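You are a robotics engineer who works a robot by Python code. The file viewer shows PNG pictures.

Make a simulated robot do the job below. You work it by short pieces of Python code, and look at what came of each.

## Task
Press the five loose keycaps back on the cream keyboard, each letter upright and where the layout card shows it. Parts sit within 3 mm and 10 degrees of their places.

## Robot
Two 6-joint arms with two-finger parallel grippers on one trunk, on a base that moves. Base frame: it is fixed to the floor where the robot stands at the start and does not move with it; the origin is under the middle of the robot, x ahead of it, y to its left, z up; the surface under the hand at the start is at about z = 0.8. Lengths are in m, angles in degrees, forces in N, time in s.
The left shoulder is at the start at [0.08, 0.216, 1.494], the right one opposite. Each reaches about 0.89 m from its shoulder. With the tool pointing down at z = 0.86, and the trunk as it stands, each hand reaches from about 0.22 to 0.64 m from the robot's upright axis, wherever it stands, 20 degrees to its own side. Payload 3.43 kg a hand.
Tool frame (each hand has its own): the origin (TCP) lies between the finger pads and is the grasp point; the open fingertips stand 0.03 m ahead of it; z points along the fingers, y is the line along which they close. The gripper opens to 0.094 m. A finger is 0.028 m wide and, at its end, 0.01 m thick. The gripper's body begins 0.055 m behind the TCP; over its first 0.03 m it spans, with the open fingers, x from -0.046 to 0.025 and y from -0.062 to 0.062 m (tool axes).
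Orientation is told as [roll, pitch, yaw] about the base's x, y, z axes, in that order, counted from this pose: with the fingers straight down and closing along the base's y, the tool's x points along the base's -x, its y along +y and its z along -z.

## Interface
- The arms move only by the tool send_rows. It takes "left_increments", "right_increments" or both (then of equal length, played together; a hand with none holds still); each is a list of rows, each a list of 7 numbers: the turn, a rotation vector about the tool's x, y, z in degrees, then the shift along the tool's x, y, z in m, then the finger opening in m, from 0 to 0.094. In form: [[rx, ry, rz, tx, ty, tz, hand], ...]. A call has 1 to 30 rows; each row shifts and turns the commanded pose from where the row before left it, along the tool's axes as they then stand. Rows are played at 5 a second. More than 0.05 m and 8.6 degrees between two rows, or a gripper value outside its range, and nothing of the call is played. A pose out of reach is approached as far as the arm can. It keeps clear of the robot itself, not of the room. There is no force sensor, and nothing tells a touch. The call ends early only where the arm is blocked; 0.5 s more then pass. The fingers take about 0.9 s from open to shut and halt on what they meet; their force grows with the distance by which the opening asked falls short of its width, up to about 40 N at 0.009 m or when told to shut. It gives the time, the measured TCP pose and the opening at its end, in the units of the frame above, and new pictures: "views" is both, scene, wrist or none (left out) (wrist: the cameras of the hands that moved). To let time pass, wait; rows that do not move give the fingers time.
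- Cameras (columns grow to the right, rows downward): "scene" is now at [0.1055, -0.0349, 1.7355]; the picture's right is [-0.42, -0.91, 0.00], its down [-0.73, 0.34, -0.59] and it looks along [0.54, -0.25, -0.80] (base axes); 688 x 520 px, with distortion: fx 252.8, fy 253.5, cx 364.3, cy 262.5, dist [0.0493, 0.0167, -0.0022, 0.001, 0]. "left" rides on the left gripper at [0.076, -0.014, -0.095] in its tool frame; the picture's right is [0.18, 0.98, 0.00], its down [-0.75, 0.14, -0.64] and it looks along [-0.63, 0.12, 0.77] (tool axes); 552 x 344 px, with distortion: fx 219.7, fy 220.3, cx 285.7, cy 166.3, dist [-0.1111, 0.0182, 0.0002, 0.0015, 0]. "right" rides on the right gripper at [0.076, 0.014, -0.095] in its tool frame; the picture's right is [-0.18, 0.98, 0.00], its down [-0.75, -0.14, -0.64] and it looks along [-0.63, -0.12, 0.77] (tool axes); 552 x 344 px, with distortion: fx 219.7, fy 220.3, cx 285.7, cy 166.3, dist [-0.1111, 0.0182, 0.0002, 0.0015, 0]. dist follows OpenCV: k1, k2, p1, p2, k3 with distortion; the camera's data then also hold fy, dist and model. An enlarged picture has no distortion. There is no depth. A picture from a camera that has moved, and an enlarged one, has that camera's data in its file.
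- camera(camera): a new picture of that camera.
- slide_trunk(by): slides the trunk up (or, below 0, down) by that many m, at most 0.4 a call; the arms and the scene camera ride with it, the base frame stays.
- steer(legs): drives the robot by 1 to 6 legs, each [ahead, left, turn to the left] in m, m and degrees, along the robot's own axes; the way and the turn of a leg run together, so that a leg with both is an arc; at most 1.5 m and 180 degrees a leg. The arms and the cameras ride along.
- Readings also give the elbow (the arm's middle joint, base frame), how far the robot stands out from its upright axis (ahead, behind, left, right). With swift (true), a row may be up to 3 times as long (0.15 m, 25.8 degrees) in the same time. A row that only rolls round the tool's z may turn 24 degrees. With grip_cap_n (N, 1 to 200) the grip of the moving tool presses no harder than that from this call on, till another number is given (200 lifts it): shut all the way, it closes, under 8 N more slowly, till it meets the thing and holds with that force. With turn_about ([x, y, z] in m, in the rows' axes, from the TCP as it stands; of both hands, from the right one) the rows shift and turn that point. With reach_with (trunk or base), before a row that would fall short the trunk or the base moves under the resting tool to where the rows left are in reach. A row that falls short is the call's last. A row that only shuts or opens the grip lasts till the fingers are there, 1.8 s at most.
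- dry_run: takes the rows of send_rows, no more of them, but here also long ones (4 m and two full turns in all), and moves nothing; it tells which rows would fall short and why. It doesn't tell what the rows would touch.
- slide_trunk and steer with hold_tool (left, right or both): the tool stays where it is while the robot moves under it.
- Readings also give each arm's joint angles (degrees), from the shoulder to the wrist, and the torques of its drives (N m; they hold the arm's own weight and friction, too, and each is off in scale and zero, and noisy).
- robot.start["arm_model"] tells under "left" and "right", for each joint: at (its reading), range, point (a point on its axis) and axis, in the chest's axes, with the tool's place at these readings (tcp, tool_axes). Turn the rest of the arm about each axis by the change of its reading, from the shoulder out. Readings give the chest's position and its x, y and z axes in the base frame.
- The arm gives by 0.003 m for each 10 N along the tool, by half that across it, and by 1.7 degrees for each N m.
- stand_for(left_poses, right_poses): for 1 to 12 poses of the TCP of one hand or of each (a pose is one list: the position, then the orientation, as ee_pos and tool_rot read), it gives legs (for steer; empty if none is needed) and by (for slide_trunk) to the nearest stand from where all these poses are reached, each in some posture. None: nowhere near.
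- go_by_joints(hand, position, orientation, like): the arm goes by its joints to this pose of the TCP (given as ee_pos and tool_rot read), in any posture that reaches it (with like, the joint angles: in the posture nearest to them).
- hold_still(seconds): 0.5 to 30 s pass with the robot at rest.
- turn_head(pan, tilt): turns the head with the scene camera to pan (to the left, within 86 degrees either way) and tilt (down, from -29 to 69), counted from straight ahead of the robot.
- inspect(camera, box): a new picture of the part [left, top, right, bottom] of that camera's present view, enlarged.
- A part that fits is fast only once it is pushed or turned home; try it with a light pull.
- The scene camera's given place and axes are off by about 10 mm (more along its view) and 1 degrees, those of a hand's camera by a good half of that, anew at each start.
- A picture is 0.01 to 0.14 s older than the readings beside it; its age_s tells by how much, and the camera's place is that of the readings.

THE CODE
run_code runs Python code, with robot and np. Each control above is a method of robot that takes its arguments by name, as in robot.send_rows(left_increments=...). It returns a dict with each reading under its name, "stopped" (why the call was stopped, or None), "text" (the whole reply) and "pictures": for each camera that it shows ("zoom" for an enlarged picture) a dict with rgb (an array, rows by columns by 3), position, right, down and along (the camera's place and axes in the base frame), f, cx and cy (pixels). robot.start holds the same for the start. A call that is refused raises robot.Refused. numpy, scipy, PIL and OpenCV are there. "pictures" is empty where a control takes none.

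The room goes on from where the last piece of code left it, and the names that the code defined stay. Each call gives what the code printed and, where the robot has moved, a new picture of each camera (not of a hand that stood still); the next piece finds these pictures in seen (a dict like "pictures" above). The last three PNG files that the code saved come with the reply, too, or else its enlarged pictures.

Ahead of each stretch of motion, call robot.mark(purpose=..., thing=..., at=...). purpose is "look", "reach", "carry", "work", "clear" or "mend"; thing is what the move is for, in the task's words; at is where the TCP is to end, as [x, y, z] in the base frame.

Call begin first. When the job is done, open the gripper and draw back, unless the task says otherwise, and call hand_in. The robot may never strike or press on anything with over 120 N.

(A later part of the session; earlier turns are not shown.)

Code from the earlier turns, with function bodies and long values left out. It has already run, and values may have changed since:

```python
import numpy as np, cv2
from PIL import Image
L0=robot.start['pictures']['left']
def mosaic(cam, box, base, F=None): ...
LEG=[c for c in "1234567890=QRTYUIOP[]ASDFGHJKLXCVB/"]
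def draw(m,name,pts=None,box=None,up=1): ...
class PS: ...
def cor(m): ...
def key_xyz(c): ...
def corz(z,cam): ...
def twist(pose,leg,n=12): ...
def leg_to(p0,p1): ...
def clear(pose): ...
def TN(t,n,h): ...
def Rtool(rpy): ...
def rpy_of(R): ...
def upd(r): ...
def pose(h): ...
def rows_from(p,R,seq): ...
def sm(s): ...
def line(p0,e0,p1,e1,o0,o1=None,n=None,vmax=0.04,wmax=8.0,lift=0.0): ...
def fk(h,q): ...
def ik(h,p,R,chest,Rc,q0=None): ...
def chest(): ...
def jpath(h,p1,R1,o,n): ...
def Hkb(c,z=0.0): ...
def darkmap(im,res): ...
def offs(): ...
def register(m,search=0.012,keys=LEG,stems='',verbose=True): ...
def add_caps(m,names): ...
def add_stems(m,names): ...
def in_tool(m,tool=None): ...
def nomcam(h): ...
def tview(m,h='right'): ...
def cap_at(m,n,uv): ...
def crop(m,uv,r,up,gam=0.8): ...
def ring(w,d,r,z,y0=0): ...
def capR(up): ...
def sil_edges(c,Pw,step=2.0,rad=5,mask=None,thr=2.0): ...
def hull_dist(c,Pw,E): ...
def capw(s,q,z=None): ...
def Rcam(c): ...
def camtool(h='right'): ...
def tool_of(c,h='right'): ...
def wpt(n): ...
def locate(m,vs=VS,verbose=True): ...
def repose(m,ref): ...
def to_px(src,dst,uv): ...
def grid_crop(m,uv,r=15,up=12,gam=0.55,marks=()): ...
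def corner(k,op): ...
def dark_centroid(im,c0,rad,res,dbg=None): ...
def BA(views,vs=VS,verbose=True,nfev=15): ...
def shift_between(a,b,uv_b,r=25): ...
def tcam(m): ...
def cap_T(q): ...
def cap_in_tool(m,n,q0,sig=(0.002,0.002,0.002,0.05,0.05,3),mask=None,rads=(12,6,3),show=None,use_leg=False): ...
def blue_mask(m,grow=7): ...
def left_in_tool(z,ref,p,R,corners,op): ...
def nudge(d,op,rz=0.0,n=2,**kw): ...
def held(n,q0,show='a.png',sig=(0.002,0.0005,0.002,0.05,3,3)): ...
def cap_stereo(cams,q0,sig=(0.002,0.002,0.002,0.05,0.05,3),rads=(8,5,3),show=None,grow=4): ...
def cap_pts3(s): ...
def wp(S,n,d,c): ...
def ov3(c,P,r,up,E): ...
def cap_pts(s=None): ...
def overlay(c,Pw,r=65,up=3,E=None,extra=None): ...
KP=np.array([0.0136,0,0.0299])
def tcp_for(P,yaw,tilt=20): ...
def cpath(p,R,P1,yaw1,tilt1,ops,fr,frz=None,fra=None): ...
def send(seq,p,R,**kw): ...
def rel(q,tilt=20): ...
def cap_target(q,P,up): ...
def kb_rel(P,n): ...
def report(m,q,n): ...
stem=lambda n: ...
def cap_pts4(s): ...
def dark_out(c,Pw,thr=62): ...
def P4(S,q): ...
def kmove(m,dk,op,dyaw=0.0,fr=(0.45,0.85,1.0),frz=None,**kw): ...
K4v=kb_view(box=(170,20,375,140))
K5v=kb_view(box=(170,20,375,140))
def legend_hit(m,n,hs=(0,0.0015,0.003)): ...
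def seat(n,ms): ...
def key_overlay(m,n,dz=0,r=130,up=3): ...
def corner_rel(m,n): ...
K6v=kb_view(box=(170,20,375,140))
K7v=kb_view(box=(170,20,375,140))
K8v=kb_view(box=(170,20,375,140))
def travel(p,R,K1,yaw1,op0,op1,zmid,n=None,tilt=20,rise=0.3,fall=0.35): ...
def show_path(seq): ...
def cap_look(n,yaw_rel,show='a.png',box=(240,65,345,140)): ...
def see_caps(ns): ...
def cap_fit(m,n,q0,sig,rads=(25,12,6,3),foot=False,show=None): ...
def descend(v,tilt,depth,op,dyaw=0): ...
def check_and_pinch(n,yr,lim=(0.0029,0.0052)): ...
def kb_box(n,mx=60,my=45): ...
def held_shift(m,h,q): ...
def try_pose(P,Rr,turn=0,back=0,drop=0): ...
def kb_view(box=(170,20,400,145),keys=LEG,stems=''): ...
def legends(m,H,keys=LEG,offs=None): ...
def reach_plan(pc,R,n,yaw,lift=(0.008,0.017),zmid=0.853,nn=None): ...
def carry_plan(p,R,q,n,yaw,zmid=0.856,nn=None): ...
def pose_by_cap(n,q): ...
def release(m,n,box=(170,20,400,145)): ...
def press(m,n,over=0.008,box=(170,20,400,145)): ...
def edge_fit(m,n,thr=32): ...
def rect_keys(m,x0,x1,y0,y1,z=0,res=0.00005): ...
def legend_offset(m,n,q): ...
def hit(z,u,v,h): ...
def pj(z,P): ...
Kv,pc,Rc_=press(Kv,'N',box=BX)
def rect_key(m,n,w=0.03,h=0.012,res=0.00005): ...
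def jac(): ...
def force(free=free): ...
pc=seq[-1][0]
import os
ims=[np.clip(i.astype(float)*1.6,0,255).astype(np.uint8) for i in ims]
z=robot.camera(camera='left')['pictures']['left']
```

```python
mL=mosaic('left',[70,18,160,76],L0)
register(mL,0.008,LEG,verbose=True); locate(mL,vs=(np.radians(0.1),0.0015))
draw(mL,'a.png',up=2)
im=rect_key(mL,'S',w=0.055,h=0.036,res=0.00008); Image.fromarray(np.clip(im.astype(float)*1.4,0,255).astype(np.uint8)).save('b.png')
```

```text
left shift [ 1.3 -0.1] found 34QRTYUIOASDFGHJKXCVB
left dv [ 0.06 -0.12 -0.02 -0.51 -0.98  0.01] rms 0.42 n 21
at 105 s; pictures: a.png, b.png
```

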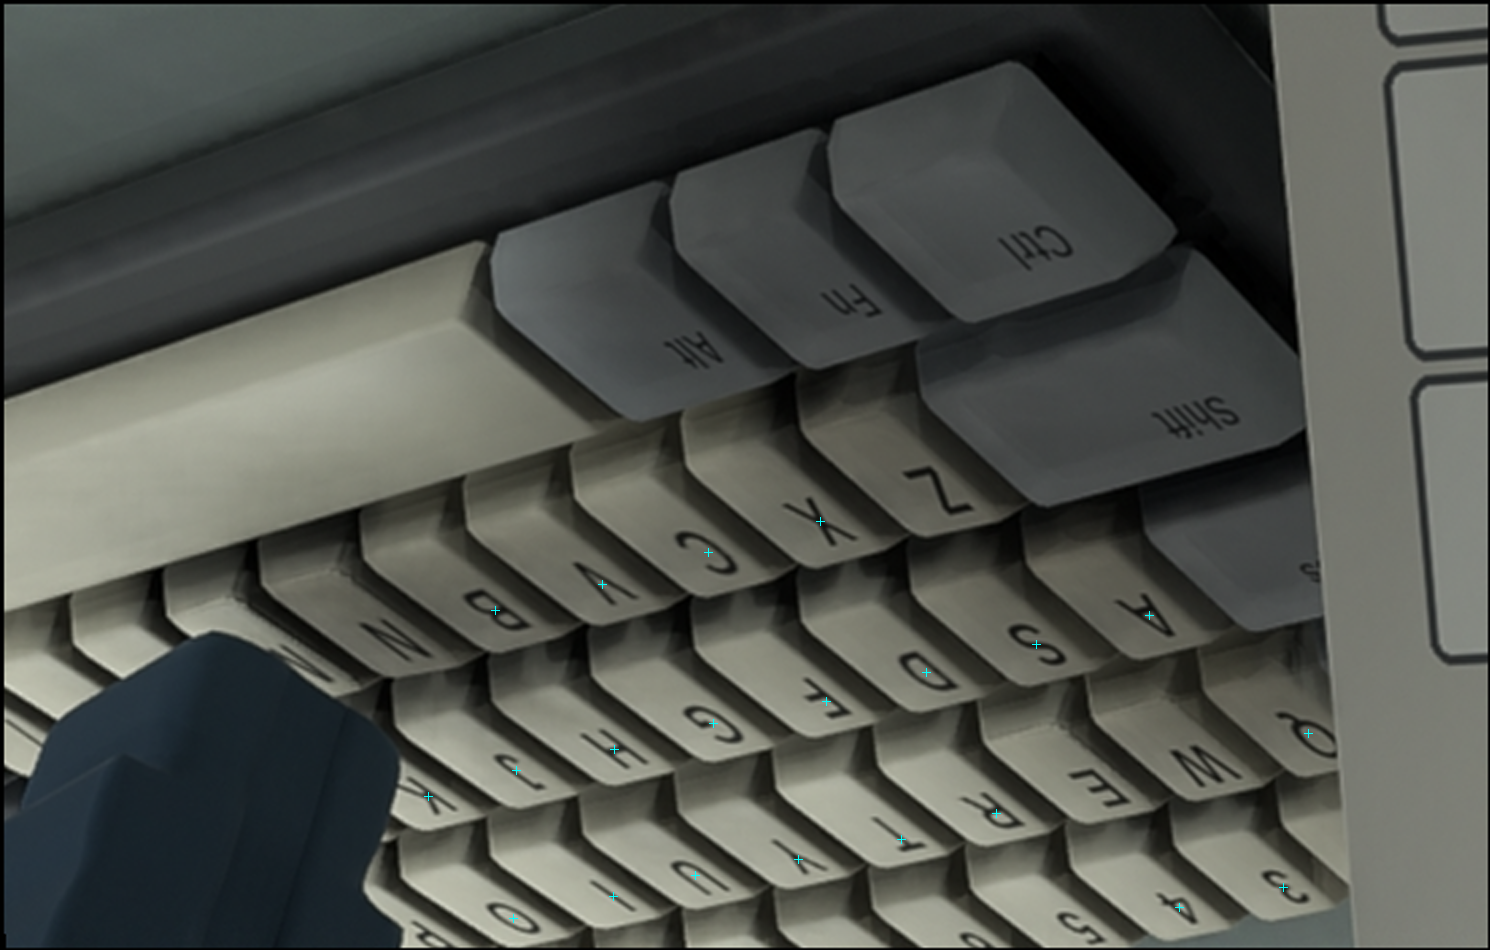

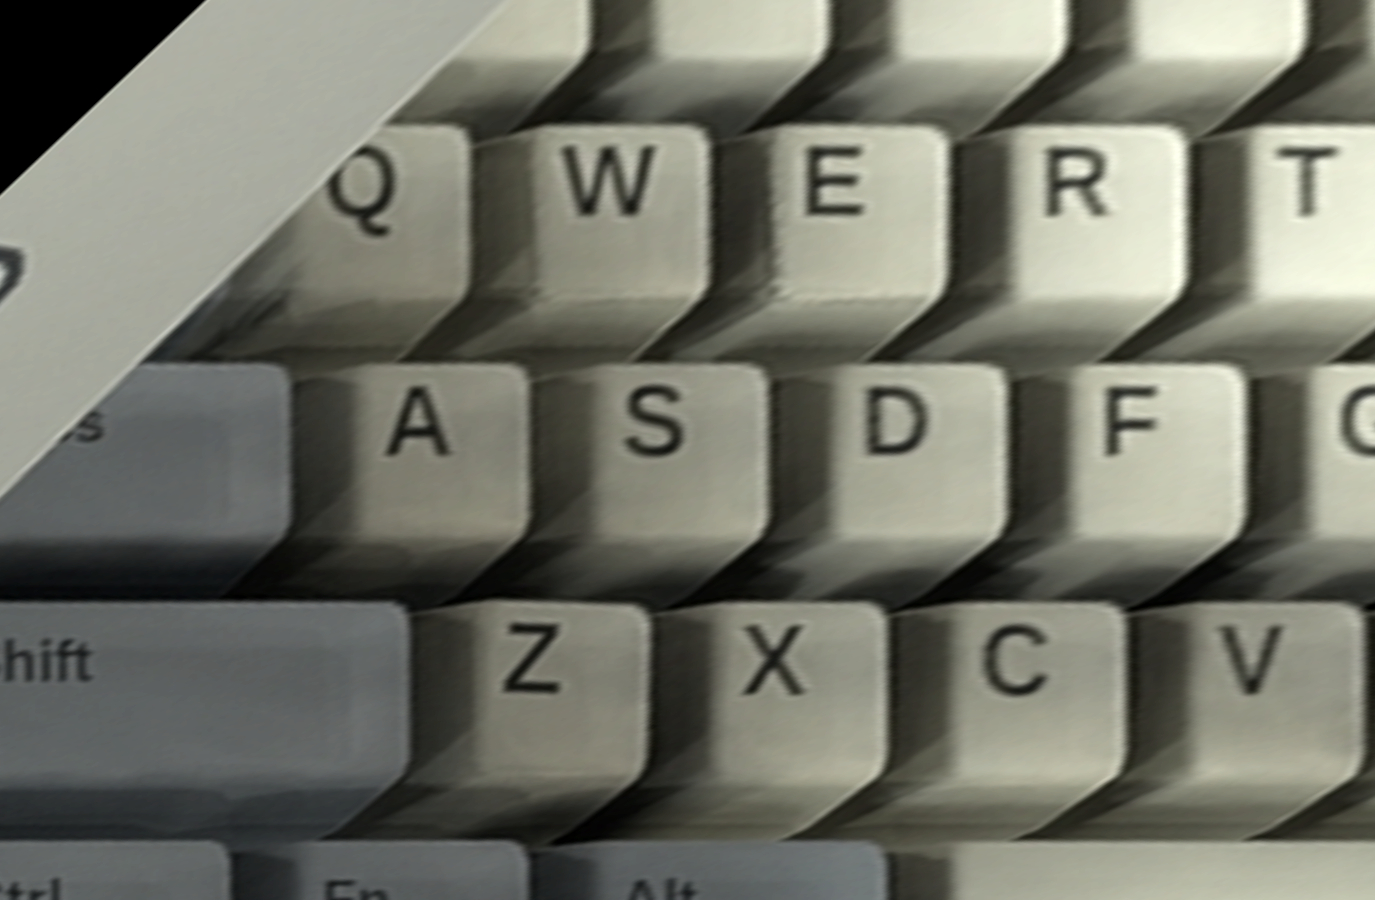

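```python
from scipy.ndimage import gaussian_filter1d as g1
def far_edges(m,n,res=0.00004):
    w=0.010; im=rect_key(m,n,w=w,h=w,res=res).astype(float).mean(2); c=w/res; out=[]
    def edge(prof,lo,hi,sgn):
        d=sgn*g1(prof,2.5,order=1); i=lo+np.argmax(d[lo:hi]); a,b,cc=d[i-1:i+2]; return i+0.5*(a-cc)/(a-2*b+cc)
    mm=lambda v:int(round(c+v*0.001/res))
    xs=[(edge(im[mm(-y-1):mm(-y+1)].mean(0),mm(5.8),mm(8.4),-1)-c)*res*1000 for y in (-3.5,-1.5,1.5,3.5)]
    ys=[(c-edge(im[:,mm(x-1):mm(x+1)].mean(1),mm(-8.4),mm(-6.0),1))*res*1000 for x in (-2,0,2,4)]
    return np.mean(xs),np.mean(ys),-np.degrees(np.polyfit([-3.5,-1.5,1.5,3.5],xs,1)[0]),np.degrees(np.polyfit([-2,0,2,4],ys,1)[0])
for n in 'QWERTYU'+'ASDFGH'+'ZXCVBN': print(n,np.round(far_edges(mL,n),2))
```

```text
Q [6.36 6.89 0.03 2.03]
W [ 6.49  6.97 -0.07  0.06]
E [ 6.53  6.93 -0.73 -0.71]
R [ 6.57  6.93 -0.33  0.14]
T [ 6.62  6.95 -0.27  0.13]
Y [ 6.64  6.94 -0.36  0.21]
U [ 6.68  6.92 -0.11  0.23]
A [6.35 6.95 0.25 0.13]
S [ 6.43  6.93 -0.2  -0.01]
D [ 6.49  6.92 -0.22  0.25]
F [ 6.53  6.9  -0.26  0.14]
G [ 6.57  6.9  -0.31  0.03]
H [ 6.6   6.91 -0.32 -0.19]
Z [ 6.41  6.86 -1.71 -1.8 ]
X [ 6.43  6.91 -0.24  0.07]
C [ 6.48  6.9  -0.3   0.09]
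V [ 6.51  6.9  -0.5   0.25]
B [6.55 6.89 0.12 0.23]
N [ 6.65  6.8  -3.2  -3.03]
at 105 s; pictures: none, as the robot has not moved
```

```python
us=np.array([0.08,0.24,0.45,0.67,0.86,0.97,1.0]); seq=[]
for u in us:
    seq.append((pc+np.array([-0.05*u**1.5,0.07*u**1.5,0.10*np.sin(np.pi/2*u)]),Rc_,float(min(0.09,0.13*u))))
show_path(seq)
print(robot.dry_run(right_increments=rows_from(pc,Rc_,seq))['text'])
```

```text
[[   0.665   -0.131    0.853 -163.041    0.01 ]
 [   0.66    -0.124    0.877 -163.041    0.031]
 [   0.651   -0.112    0.905 -163.041    0.058]
 [   0.639   -0.094    0.927 -163.041    0.087]
 [   0.626   -0.077    0.938 -163.041    0.09 ]
 [   0.618   -0.066    0.94  -163.041    0.09 ]
 [   0.616   -0.063    0.94  -163.041    0.09 ]]
right hand would fall short: row 4 (row 4: joint 5 at its end (1 is at the shoulder); short by 0.006 m and 0.0 degrees; the last pose is in reach with the trunk moved by 0.05 m; with reach_with the robot looks for a place from which the rows are in reach)
at 105 s; pictures: scene
```

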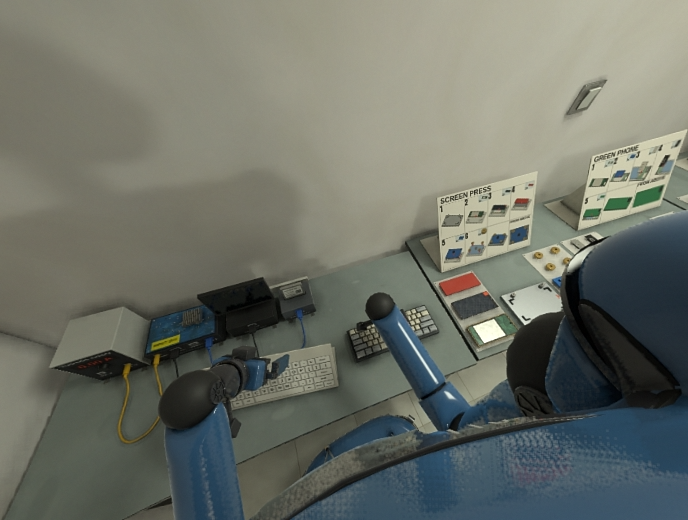

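```python
K0=pc+Rc_@KP; e0=rpy_of(Rc_); seq=[]; n=10
for i in range(1,n+1):
    u=i/n; s=0.5*u+0.5*sm(u); Rr=Rtool(e0+[0,0,60*s])
    K=K0+np.array([-0.05*s**1.3,0.06*s**1.3,0.10*np.sin(np.pi/2*s)])
    seq.append((K-Rr@KP,Rr,float(min(0.09,0.13*s))))
show_path(seq)
print(robot.dry_run(right_increments=rows_from(pc,Rc_,seq))['text'])
```

```text
[[   0.665   -0.131    0.85  -159.201    0.008]
 [   0.662   -0.127    0.864 -153.921    0.02 ]
 [   0.657   -0.122    0.88  -147.561    0.034]
 [   0.652   -0.116    0.896 -140.481    0.049]
 [   0.646   -0.108    0.911 -133.041    0.065]
 [   0.639   -0.1      0.923 -125.601    0.081]
 [   0.632   -0.092    0.932 -118.521    0.09 ]
 [   0.626   -0.084    0.937 -112.161    0.09 ]
 [   0.62    -0.078    0.94  -106.881    0.09 ]
 [   0.616   -0.073    0.94  -103.041    0.09 ]]
every row is in reach
at 105 s; pictures: scene
```

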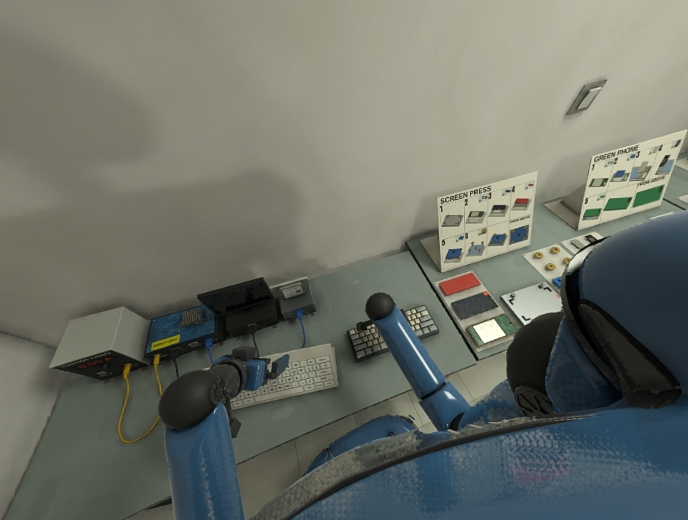

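```python
robot.mark(purpose='clear',thing='keyboard',at=[float(a) for a in seq[-1][0]])
send(seq,pc,Rc_)
mL=mosaic('left',[40,10,160,90],L0)
register(mL,0.008,LEG,verbose=False); locate(mL,vs=(np.radians(0.1),0.0015))
im=rect_key(mL,'G',w=0.105,h=0.05,res=0.00015); Image.fromarray(np.clip(im.astype(float)*1.3,0,255).astype(np.uint8)).save('a.png')
for n in 'WERTZXVBNMJK': print(n,np.round(far_edges(mL,n),2))
z=robot.inspect(camera='scene',box=[225,335,345,425])['pictures']['zoom']
Image.fromarray(z['rgb']).save('b.png')
```

```text
t 107.6 [0.6167, -0.0761, 0.9726] [0.0, -20.2, -103.3] 0.0901 [0.3, -1.08, 0.13, 6.84, -0.08, 0.33, -0.15] None
left dv [ 0.03 -0.12  0.02 -0.84 -0.7  -0.24] rms 0.44 n 33
W [6.47 6.91 0.03 0.01]
E [ 6.51  6.89 -0.6  -1.05]
R [ 6.53  6.9  -0.19 -0.4 ]
T [ 6.59  6.93 -0.25 -0.14]
Z [ 6.47  6.8  -1.35 -1.55]
X [ 6.49  6.86 -0.14  0.06]
V [ 6.55  6.88 -0.18  0.27]
B [ 6.59  6.89 -0.13  0.21]
N [ 6.66  6.82 -3.03 -2.7 ]
M [6.68 6.92 0.35 0.48]
J [ 6.65  6.93 -0.15  0.22]
K [ 6.66  6.94 -0.28  0.45]
at 108 s; pictures: scene, right, a.png, b.png
```

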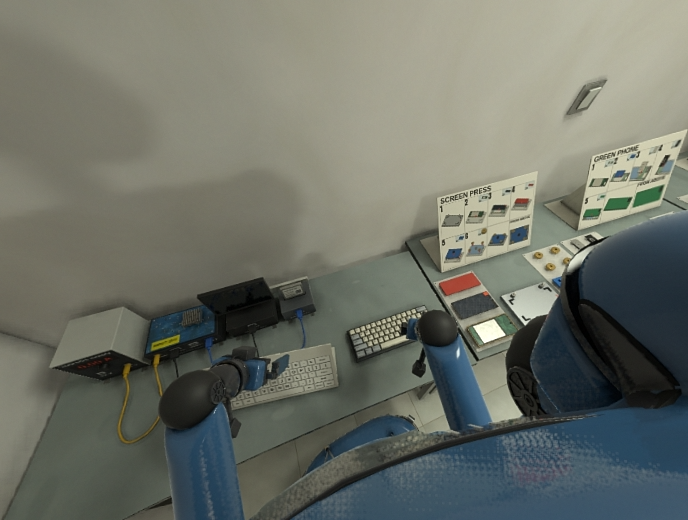

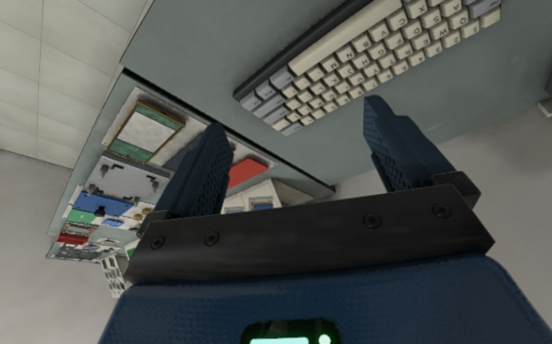

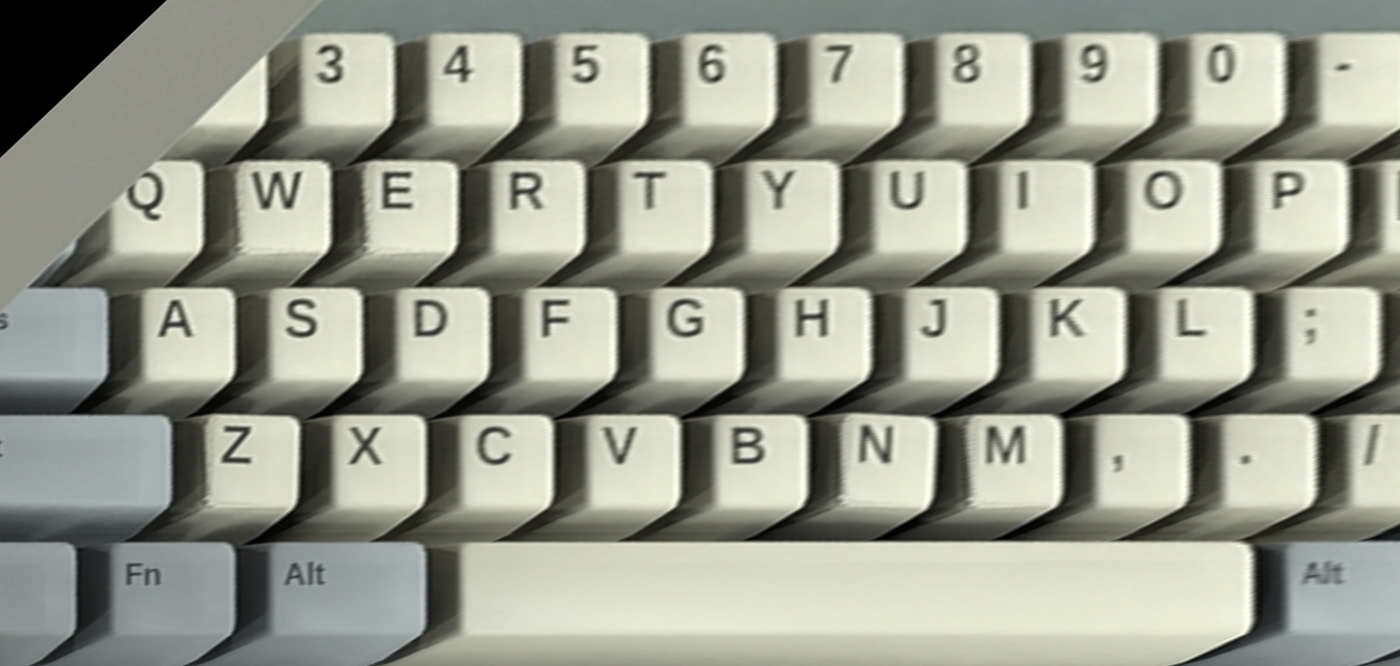

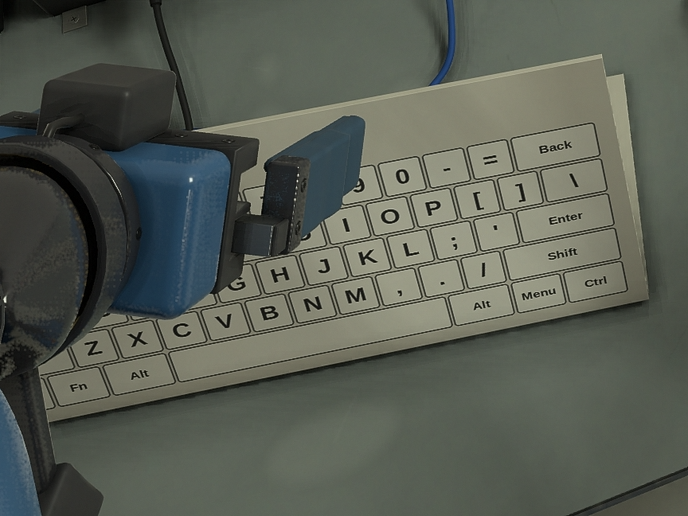

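Request:
hand_in()

```text
Handed in.
```

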